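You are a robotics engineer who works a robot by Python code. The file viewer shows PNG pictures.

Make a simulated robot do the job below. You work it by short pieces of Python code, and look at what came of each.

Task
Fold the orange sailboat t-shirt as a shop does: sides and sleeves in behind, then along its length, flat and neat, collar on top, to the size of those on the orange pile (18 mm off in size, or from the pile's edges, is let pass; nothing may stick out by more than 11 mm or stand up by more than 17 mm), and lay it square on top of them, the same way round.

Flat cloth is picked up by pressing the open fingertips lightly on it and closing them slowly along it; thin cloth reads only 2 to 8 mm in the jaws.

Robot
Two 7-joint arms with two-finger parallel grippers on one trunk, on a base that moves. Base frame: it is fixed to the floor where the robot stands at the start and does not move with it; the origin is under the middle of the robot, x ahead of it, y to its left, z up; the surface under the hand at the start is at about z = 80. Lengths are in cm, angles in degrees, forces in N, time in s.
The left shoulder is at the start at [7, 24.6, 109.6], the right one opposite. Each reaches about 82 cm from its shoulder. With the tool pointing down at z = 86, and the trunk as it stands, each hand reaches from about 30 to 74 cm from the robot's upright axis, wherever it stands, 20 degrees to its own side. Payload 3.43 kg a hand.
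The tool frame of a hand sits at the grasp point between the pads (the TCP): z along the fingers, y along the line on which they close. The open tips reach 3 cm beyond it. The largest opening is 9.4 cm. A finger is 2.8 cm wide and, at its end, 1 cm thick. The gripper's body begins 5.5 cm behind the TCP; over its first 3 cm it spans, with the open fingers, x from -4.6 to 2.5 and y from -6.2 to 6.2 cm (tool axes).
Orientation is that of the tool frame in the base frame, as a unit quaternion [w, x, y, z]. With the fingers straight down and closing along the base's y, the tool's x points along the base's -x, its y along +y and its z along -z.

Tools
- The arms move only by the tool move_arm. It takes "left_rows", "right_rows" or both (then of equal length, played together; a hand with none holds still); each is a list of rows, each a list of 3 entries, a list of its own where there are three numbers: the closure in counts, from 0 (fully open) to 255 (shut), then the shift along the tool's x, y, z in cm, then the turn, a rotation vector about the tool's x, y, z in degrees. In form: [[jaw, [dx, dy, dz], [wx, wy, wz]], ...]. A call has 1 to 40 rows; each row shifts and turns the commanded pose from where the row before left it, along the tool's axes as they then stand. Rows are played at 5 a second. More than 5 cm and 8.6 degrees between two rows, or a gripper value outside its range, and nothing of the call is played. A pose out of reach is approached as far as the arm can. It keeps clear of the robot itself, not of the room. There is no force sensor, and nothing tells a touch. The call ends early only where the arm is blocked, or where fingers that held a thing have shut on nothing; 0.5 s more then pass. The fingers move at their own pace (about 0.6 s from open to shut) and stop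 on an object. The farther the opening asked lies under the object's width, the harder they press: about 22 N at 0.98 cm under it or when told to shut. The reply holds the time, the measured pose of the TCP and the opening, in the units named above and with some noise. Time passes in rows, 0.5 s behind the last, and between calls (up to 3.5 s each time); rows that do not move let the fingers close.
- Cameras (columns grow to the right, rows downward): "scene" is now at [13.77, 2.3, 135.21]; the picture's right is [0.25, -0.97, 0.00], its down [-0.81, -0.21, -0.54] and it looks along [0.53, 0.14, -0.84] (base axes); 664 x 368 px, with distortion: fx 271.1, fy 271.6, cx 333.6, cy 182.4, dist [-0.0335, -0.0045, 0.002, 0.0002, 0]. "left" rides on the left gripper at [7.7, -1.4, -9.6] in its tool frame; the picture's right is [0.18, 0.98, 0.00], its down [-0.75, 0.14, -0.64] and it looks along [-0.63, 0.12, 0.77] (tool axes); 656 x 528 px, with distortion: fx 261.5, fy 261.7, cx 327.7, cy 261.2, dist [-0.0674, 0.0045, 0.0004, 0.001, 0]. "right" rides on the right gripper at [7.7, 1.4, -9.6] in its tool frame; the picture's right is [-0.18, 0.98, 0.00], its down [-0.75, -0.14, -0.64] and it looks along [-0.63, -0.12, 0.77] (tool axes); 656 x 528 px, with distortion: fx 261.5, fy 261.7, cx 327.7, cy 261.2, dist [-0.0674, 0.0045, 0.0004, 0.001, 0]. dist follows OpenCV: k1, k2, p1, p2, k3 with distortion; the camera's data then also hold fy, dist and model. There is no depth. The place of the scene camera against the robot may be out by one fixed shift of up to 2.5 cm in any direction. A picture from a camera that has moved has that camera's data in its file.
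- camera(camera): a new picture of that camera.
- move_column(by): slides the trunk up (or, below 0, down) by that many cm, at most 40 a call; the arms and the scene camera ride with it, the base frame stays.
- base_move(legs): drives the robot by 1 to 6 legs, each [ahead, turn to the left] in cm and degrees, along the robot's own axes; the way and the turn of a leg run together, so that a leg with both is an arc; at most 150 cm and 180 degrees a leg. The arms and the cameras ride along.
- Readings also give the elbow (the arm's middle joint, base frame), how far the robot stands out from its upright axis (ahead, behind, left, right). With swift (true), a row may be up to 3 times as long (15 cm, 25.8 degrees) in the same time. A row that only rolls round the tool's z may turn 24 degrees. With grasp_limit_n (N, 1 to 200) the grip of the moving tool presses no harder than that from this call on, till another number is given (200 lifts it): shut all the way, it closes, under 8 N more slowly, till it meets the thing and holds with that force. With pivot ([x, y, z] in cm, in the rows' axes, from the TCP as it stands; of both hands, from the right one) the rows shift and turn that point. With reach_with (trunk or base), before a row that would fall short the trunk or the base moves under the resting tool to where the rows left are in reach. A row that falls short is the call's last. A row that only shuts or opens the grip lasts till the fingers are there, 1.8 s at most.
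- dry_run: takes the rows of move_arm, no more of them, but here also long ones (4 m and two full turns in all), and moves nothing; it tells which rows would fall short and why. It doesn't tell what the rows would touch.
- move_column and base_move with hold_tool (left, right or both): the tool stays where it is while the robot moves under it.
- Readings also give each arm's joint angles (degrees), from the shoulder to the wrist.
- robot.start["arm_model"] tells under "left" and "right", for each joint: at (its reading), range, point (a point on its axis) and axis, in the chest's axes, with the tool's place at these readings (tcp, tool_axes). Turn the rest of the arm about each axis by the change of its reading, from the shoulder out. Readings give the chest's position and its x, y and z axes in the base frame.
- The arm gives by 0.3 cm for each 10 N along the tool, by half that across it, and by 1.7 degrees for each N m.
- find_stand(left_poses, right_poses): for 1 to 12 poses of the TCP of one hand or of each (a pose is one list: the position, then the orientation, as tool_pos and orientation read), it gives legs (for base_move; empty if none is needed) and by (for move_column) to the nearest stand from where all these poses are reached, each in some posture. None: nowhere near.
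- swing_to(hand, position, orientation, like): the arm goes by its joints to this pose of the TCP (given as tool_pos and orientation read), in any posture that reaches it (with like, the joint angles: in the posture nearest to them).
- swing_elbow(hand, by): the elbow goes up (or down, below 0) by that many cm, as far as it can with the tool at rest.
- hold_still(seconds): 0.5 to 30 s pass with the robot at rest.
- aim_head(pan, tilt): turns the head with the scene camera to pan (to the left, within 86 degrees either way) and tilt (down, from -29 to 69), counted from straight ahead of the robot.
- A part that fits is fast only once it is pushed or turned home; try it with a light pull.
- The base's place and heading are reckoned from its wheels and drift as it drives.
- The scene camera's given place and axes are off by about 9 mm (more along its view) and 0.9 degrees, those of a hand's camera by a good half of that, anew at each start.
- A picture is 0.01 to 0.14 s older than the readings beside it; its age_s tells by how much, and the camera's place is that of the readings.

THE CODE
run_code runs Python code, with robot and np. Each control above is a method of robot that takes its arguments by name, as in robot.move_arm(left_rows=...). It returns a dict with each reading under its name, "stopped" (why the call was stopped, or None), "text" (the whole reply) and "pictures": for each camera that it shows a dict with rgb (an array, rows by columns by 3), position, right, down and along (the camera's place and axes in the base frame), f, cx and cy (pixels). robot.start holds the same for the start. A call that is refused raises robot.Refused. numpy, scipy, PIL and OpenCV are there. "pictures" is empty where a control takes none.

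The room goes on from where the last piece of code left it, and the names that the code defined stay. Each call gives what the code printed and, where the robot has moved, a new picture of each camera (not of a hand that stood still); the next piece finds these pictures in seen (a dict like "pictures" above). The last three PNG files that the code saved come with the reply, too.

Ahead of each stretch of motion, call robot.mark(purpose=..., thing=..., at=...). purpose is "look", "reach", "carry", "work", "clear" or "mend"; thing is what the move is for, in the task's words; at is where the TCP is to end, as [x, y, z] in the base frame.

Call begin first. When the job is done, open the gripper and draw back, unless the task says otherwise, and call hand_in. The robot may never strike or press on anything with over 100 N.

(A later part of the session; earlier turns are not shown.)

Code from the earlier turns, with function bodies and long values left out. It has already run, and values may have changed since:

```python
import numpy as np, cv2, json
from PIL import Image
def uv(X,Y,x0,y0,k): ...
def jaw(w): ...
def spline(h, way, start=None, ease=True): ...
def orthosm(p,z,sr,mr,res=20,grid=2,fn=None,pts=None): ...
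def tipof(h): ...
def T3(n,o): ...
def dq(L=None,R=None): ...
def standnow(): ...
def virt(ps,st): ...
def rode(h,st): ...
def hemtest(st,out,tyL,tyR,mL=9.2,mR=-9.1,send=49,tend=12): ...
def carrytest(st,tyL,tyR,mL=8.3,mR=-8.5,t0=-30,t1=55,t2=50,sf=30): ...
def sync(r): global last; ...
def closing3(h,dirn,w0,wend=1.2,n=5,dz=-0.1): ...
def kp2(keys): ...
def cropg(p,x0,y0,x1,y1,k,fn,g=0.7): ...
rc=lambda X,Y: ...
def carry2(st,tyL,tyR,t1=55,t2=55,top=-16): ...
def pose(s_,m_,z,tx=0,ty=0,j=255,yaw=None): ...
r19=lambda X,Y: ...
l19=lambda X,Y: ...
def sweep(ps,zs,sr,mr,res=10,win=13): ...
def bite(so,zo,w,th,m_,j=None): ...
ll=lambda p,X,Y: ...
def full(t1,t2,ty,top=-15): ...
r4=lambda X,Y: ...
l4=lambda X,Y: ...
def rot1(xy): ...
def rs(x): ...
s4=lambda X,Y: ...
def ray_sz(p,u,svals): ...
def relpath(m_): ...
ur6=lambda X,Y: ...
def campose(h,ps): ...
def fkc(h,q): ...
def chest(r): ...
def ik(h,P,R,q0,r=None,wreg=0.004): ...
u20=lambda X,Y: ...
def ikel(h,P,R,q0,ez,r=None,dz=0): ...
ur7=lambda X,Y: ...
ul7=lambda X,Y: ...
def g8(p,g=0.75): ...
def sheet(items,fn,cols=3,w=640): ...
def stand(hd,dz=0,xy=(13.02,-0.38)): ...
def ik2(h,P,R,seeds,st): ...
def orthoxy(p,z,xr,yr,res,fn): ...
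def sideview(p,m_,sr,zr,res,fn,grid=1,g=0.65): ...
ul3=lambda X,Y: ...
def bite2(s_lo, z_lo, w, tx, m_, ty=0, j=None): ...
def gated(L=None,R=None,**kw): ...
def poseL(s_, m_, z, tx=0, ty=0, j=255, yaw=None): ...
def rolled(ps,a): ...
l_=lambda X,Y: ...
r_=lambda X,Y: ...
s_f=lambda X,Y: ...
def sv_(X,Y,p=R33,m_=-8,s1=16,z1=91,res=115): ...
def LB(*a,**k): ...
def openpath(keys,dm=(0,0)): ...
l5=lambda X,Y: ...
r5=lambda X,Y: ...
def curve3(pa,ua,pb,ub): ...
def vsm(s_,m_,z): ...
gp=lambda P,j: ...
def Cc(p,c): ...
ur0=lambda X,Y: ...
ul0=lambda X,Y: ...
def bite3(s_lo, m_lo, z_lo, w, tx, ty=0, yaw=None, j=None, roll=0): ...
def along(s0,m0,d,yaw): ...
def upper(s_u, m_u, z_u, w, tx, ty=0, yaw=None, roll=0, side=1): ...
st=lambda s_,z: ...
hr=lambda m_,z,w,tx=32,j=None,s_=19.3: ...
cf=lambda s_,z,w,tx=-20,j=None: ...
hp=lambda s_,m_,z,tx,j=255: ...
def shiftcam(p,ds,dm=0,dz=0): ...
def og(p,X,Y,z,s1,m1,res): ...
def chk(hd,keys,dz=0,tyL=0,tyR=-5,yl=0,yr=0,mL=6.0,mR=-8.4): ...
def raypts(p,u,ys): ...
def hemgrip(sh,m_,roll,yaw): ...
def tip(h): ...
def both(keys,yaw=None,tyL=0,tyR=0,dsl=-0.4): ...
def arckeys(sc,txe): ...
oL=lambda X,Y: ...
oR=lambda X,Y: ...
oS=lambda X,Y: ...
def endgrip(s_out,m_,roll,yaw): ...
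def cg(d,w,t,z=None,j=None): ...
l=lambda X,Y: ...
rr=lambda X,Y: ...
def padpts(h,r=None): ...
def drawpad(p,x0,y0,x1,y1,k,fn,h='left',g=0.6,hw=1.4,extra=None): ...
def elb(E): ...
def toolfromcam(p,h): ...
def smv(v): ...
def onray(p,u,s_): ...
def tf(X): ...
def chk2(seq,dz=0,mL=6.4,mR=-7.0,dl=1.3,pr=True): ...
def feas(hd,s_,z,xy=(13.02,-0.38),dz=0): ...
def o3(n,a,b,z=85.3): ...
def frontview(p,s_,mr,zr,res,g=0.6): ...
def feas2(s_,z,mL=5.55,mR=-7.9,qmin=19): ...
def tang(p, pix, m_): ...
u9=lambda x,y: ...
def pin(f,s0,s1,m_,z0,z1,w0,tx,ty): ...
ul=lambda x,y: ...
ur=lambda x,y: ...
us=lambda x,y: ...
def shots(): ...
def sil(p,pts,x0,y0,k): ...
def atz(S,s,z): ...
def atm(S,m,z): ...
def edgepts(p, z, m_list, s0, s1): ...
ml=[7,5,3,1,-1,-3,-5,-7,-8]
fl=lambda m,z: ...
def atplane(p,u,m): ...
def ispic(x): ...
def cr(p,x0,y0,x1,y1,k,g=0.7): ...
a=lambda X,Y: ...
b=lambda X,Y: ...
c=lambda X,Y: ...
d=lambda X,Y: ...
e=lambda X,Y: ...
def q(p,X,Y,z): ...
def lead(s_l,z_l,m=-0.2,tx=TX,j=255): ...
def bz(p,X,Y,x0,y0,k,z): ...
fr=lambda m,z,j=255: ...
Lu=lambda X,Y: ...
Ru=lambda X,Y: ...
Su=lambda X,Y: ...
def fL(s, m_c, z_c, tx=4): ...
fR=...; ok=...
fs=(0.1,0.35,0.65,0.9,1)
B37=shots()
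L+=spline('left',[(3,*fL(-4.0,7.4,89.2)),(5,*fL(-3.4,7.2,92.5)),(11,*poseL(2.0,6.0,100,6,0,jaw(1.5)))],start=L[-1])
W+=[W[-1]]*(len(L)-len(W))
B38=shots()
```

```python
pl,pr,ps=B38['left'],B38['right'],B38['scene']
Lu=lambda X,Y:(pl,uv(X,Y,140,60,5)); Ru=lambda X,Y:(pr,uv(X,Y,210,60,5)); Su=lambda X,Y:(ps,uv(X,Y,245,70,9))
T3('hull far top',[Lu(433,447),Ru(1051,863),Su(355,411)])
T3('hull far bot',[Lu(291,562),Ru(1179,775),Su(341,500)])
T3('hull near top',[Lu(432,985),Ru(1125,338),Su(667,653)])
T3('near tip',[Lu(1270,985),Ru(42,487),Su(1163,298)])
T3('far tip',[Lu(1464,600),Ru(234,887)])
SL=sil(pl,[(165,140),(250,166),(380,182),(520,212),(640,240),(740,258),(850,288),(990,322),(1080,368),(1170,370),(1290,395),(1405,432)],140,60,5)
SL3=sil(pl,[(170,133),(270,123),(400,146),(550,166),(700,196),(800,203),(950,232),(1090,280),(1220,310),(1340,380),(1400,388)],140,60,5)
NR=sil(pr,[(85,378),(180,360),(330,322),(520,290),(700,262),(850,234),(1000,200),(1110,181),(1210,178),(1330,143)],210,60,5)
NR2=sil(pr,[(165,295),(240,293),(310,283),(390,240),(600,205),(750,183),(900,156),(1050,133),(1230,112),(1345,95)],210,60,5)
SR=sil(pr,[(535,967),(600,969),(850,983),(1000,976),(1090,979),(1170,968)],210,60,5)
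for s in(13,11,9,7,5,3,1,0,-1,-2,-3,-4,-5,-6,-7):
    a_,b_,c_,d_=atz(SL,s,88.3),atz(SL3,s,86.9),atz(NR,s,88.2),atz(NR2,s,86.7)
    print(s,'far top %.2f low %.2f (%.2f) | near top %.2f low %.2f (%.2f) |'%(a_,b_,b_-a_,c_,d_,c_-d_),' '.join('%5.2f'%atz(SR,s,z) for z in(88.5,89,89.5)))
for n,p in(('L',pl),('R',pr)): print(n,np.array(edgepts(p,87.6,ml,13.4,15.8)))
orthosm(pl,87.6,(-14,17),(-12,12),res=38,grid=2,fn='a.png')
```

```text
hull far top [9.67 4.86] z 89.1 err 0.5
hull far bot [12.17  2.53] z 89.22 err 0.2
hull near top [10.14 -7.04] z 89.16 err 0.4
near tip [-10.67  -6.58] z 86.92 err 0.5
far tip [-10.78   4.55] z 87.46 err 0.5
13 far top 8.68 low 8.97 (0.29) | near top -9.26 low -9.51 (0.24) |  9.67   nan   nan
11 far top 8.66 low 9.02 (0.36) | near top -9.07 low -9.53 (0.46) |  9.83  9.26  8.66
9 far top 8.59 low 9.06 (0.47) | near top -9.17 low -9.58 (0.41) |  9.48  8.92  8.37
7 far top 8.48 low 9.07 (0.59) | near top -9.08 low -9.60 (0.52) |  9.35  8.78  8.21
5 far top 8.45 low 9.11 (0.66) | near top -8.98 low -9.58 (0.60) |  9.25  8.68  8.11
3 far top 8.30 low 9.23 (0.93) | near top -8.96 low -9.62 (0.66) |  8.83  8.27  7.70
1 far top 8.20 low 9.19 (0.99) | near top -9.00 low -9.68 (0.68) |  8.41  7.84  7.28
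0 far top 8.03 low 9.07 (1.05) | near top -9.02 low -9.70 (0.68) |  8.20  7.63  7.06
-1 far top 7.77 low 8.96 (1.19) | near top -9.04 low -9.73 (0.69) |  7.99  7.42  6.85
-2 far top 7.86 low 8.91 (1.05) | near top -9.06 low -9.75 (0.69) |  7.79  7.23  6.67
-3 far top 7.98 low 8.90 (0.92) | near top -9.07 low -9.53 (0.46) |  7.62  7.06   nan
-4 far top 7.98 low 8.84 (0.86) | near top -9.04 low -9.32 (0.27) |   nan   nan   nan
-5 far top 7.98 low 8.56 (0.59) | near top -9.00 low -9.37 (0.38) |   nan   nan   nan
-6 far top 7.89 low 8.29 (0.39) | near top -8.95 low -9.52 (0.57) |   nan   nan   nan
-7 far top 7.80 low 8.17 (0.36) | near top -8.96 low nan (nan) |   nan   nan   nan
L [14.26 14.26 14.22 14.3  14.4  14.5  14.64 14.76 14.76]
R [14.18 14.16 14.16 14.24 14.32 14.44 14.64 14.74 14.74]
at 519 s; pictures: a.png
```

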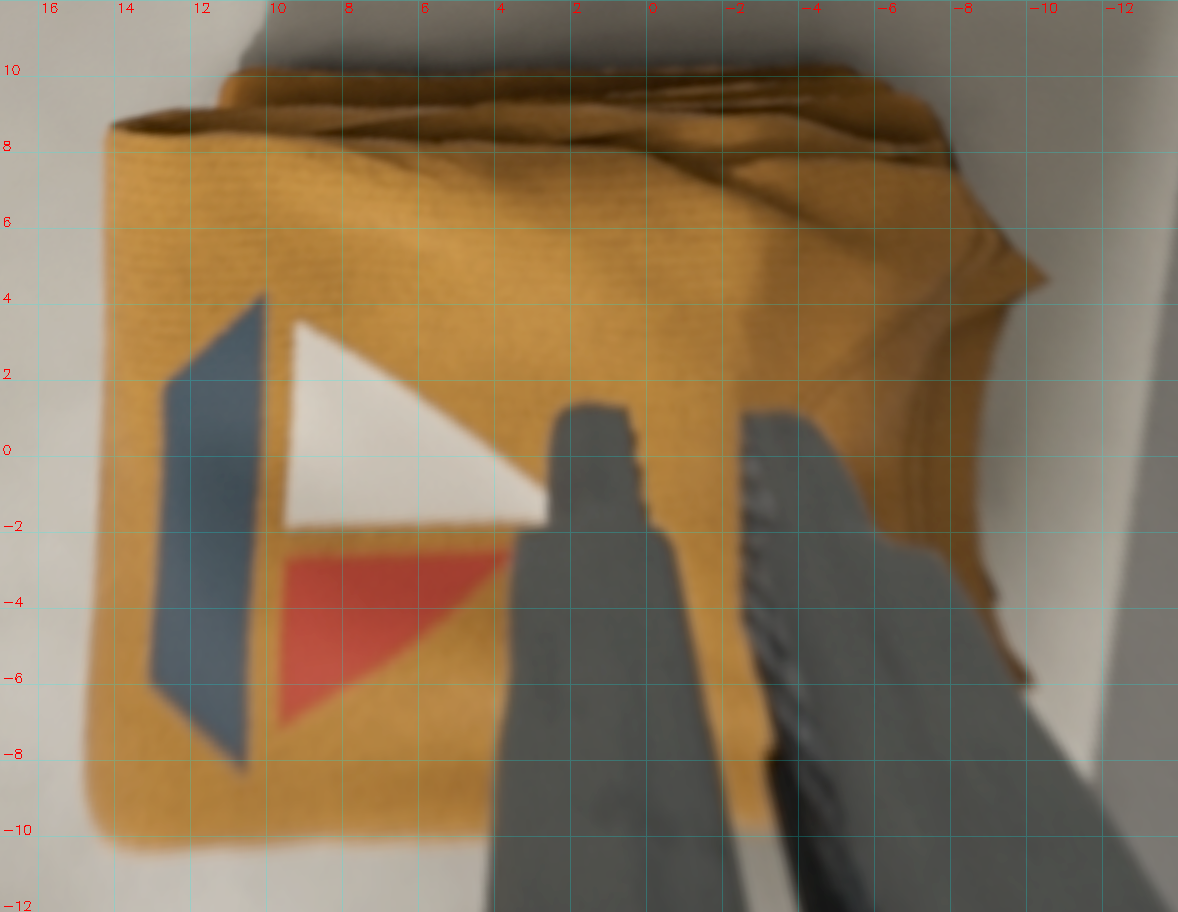

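```python
L=spline('left',[(9,*poseL(20.0,7.0,104,10,0,0))])
W=spline('right',[(9,*pose(12.0,-16.0,104,6,-8,0))])
robot.mark(purpose='clear',thing='orange sailboat t-shirt',at=[float(v) for v in L[-1][0]])
r=gated(L,W)
B39=shots()
Image.fromarray(cv2.resize(B39['scene']['rgb'],None,fx=2,fy=2,interpolation=cv2.INTER_CUBIC)).save('a.png')
cropg(B39['right'],120,80,440,330,4,'b.png',0.8)
cropg(B39['left'],260,60,580,310,4,'c.png',0.7)
```

```text
every row is in reach {'left': (np.float64(2.54), np.float64(0.54)), 'right': (np.float64(1.85), np.float64(0.14))}
t 521.7 stopped None chest [13.04, -0.41, 109.61]
left [ 67.38 -23.27 107.03] off [-0.02 -0.15  0.08] [ 0.2 -0.2  0.2] w 9.35 q [122.2, 64.9, 77.5, 101.7, -36.8, -115.4, -42.5] elbow [65.0, 12.3, 117.0]
right [ 45.24 -34.33 106.89] off [-0.02 -0.01 -0.06] [-0.4 -0.2 -0.2] w 9.35 q [98.2, 7.9, 107.1, 86.9, -45.0, -129.0, 63.3] elbow [12.8, -44.4, 114.6]
at 522 s; pictures: scene, right, left, a.png, b.png, c.png
```

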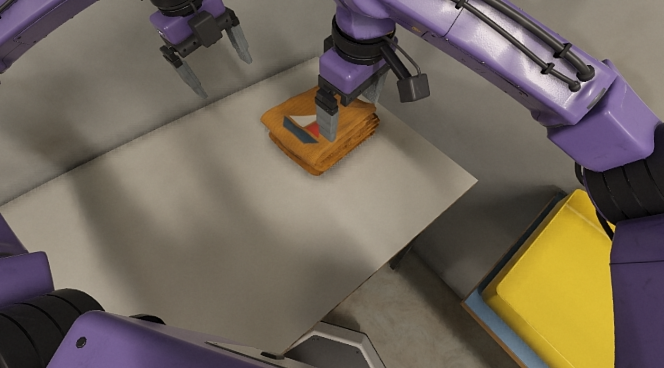

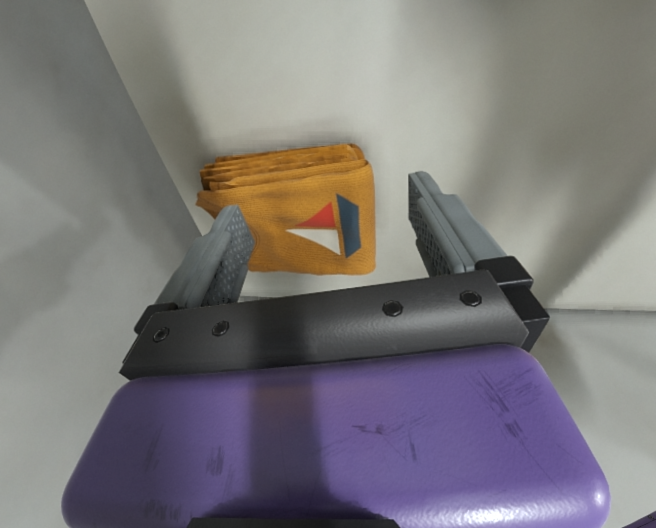

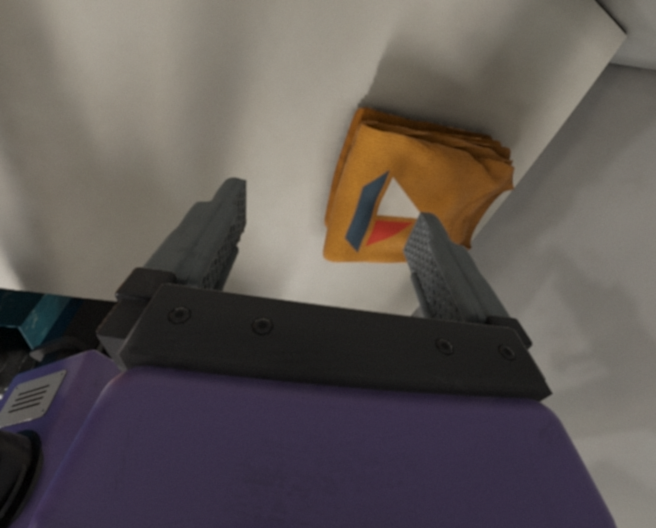

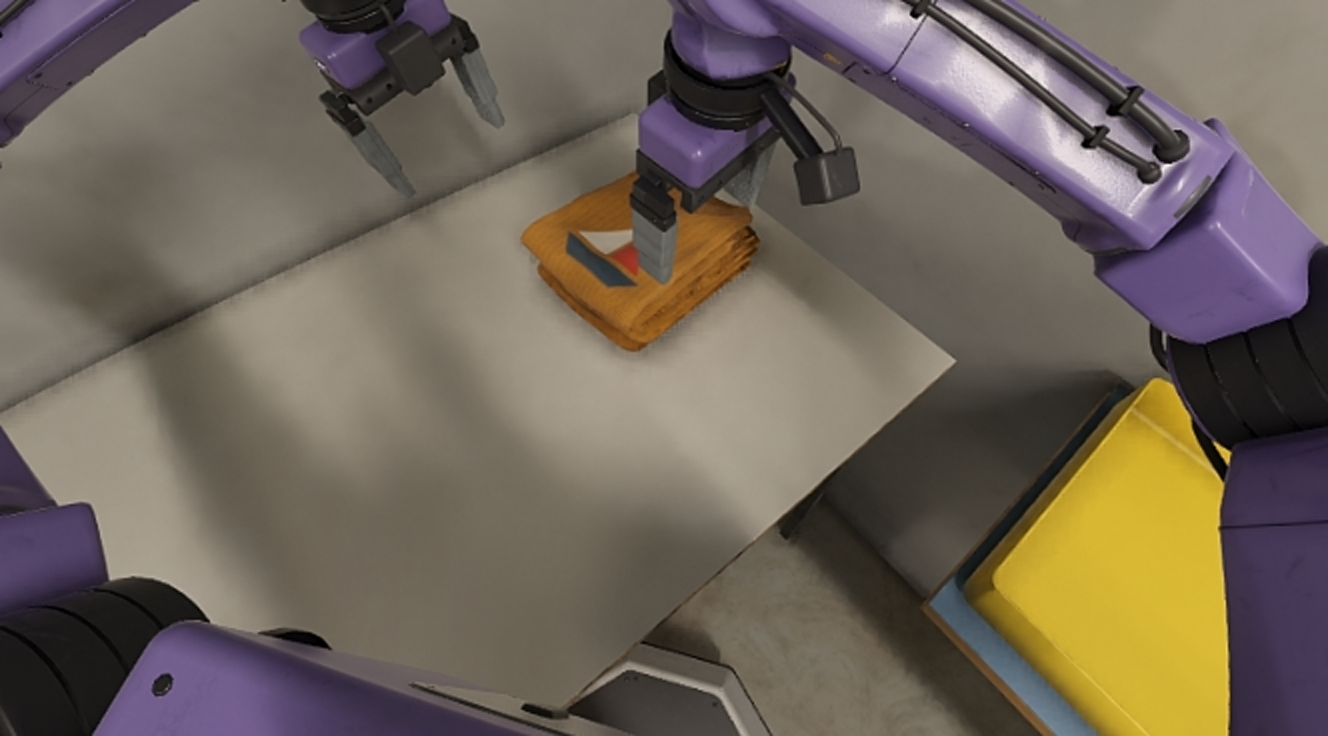

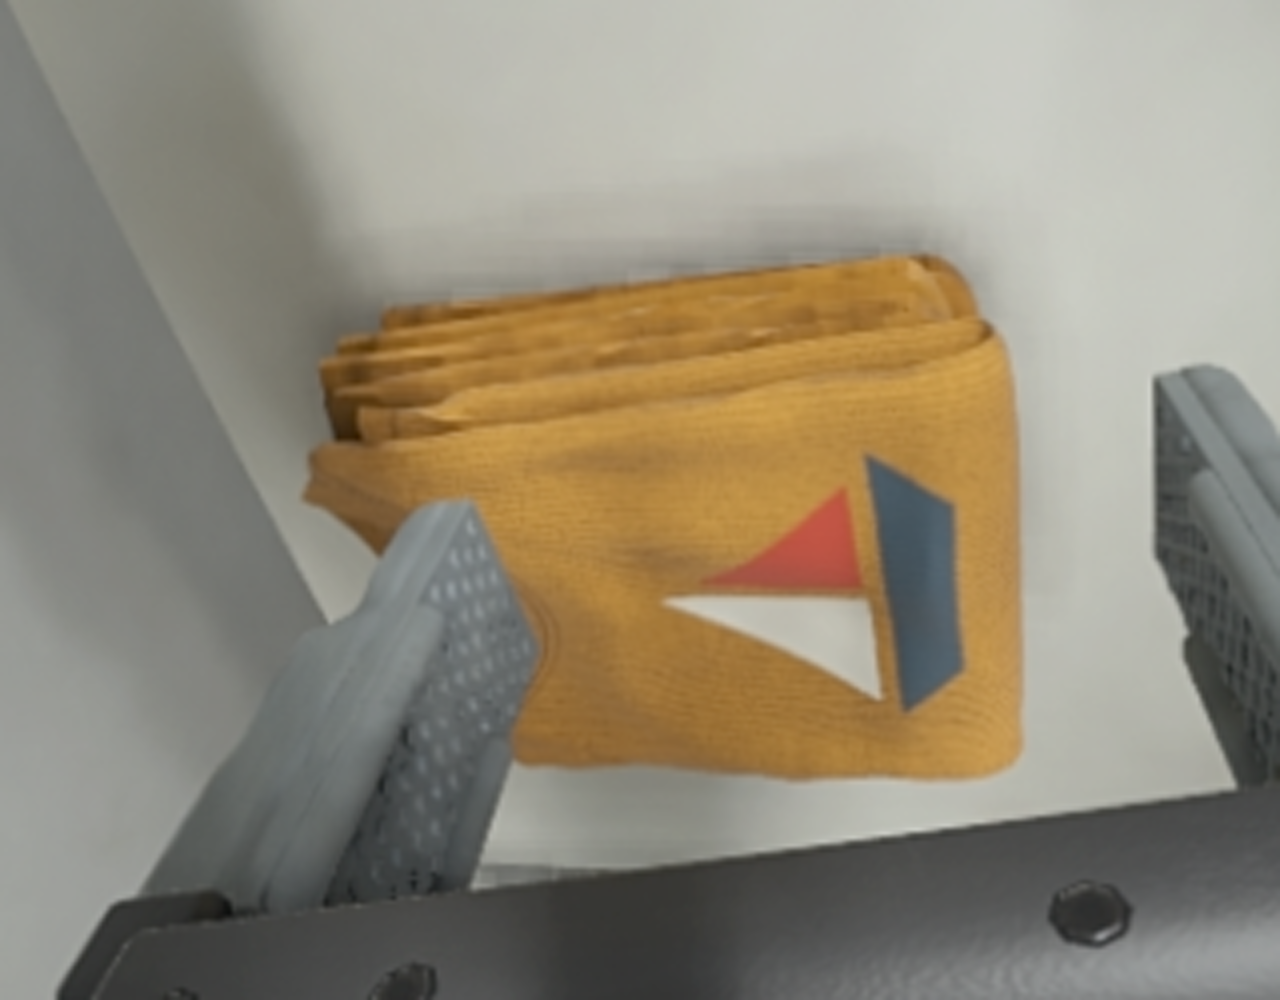

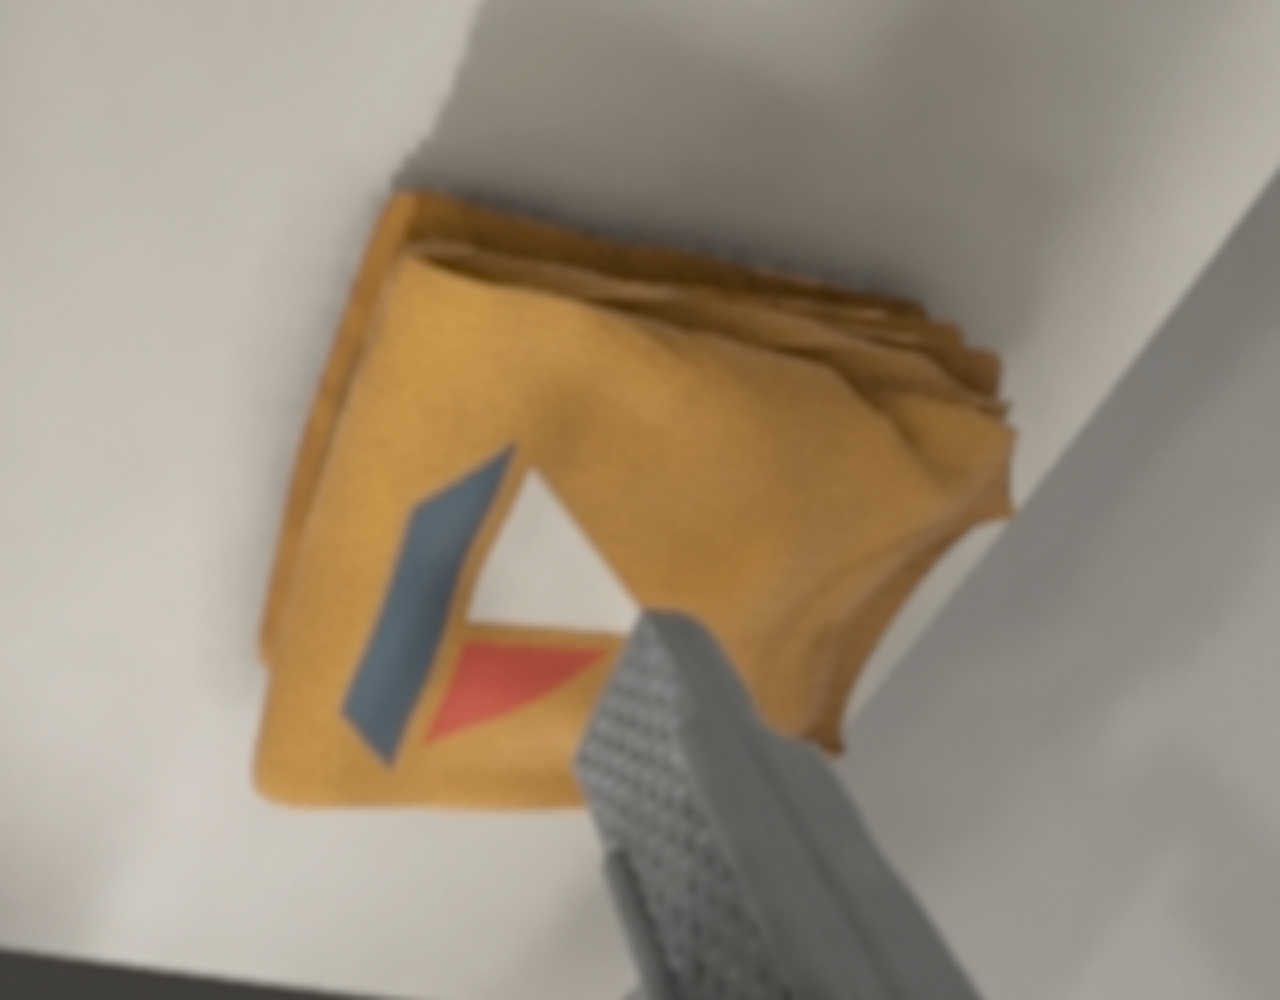

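Request:
hand_in()

```text
Handed in.
```

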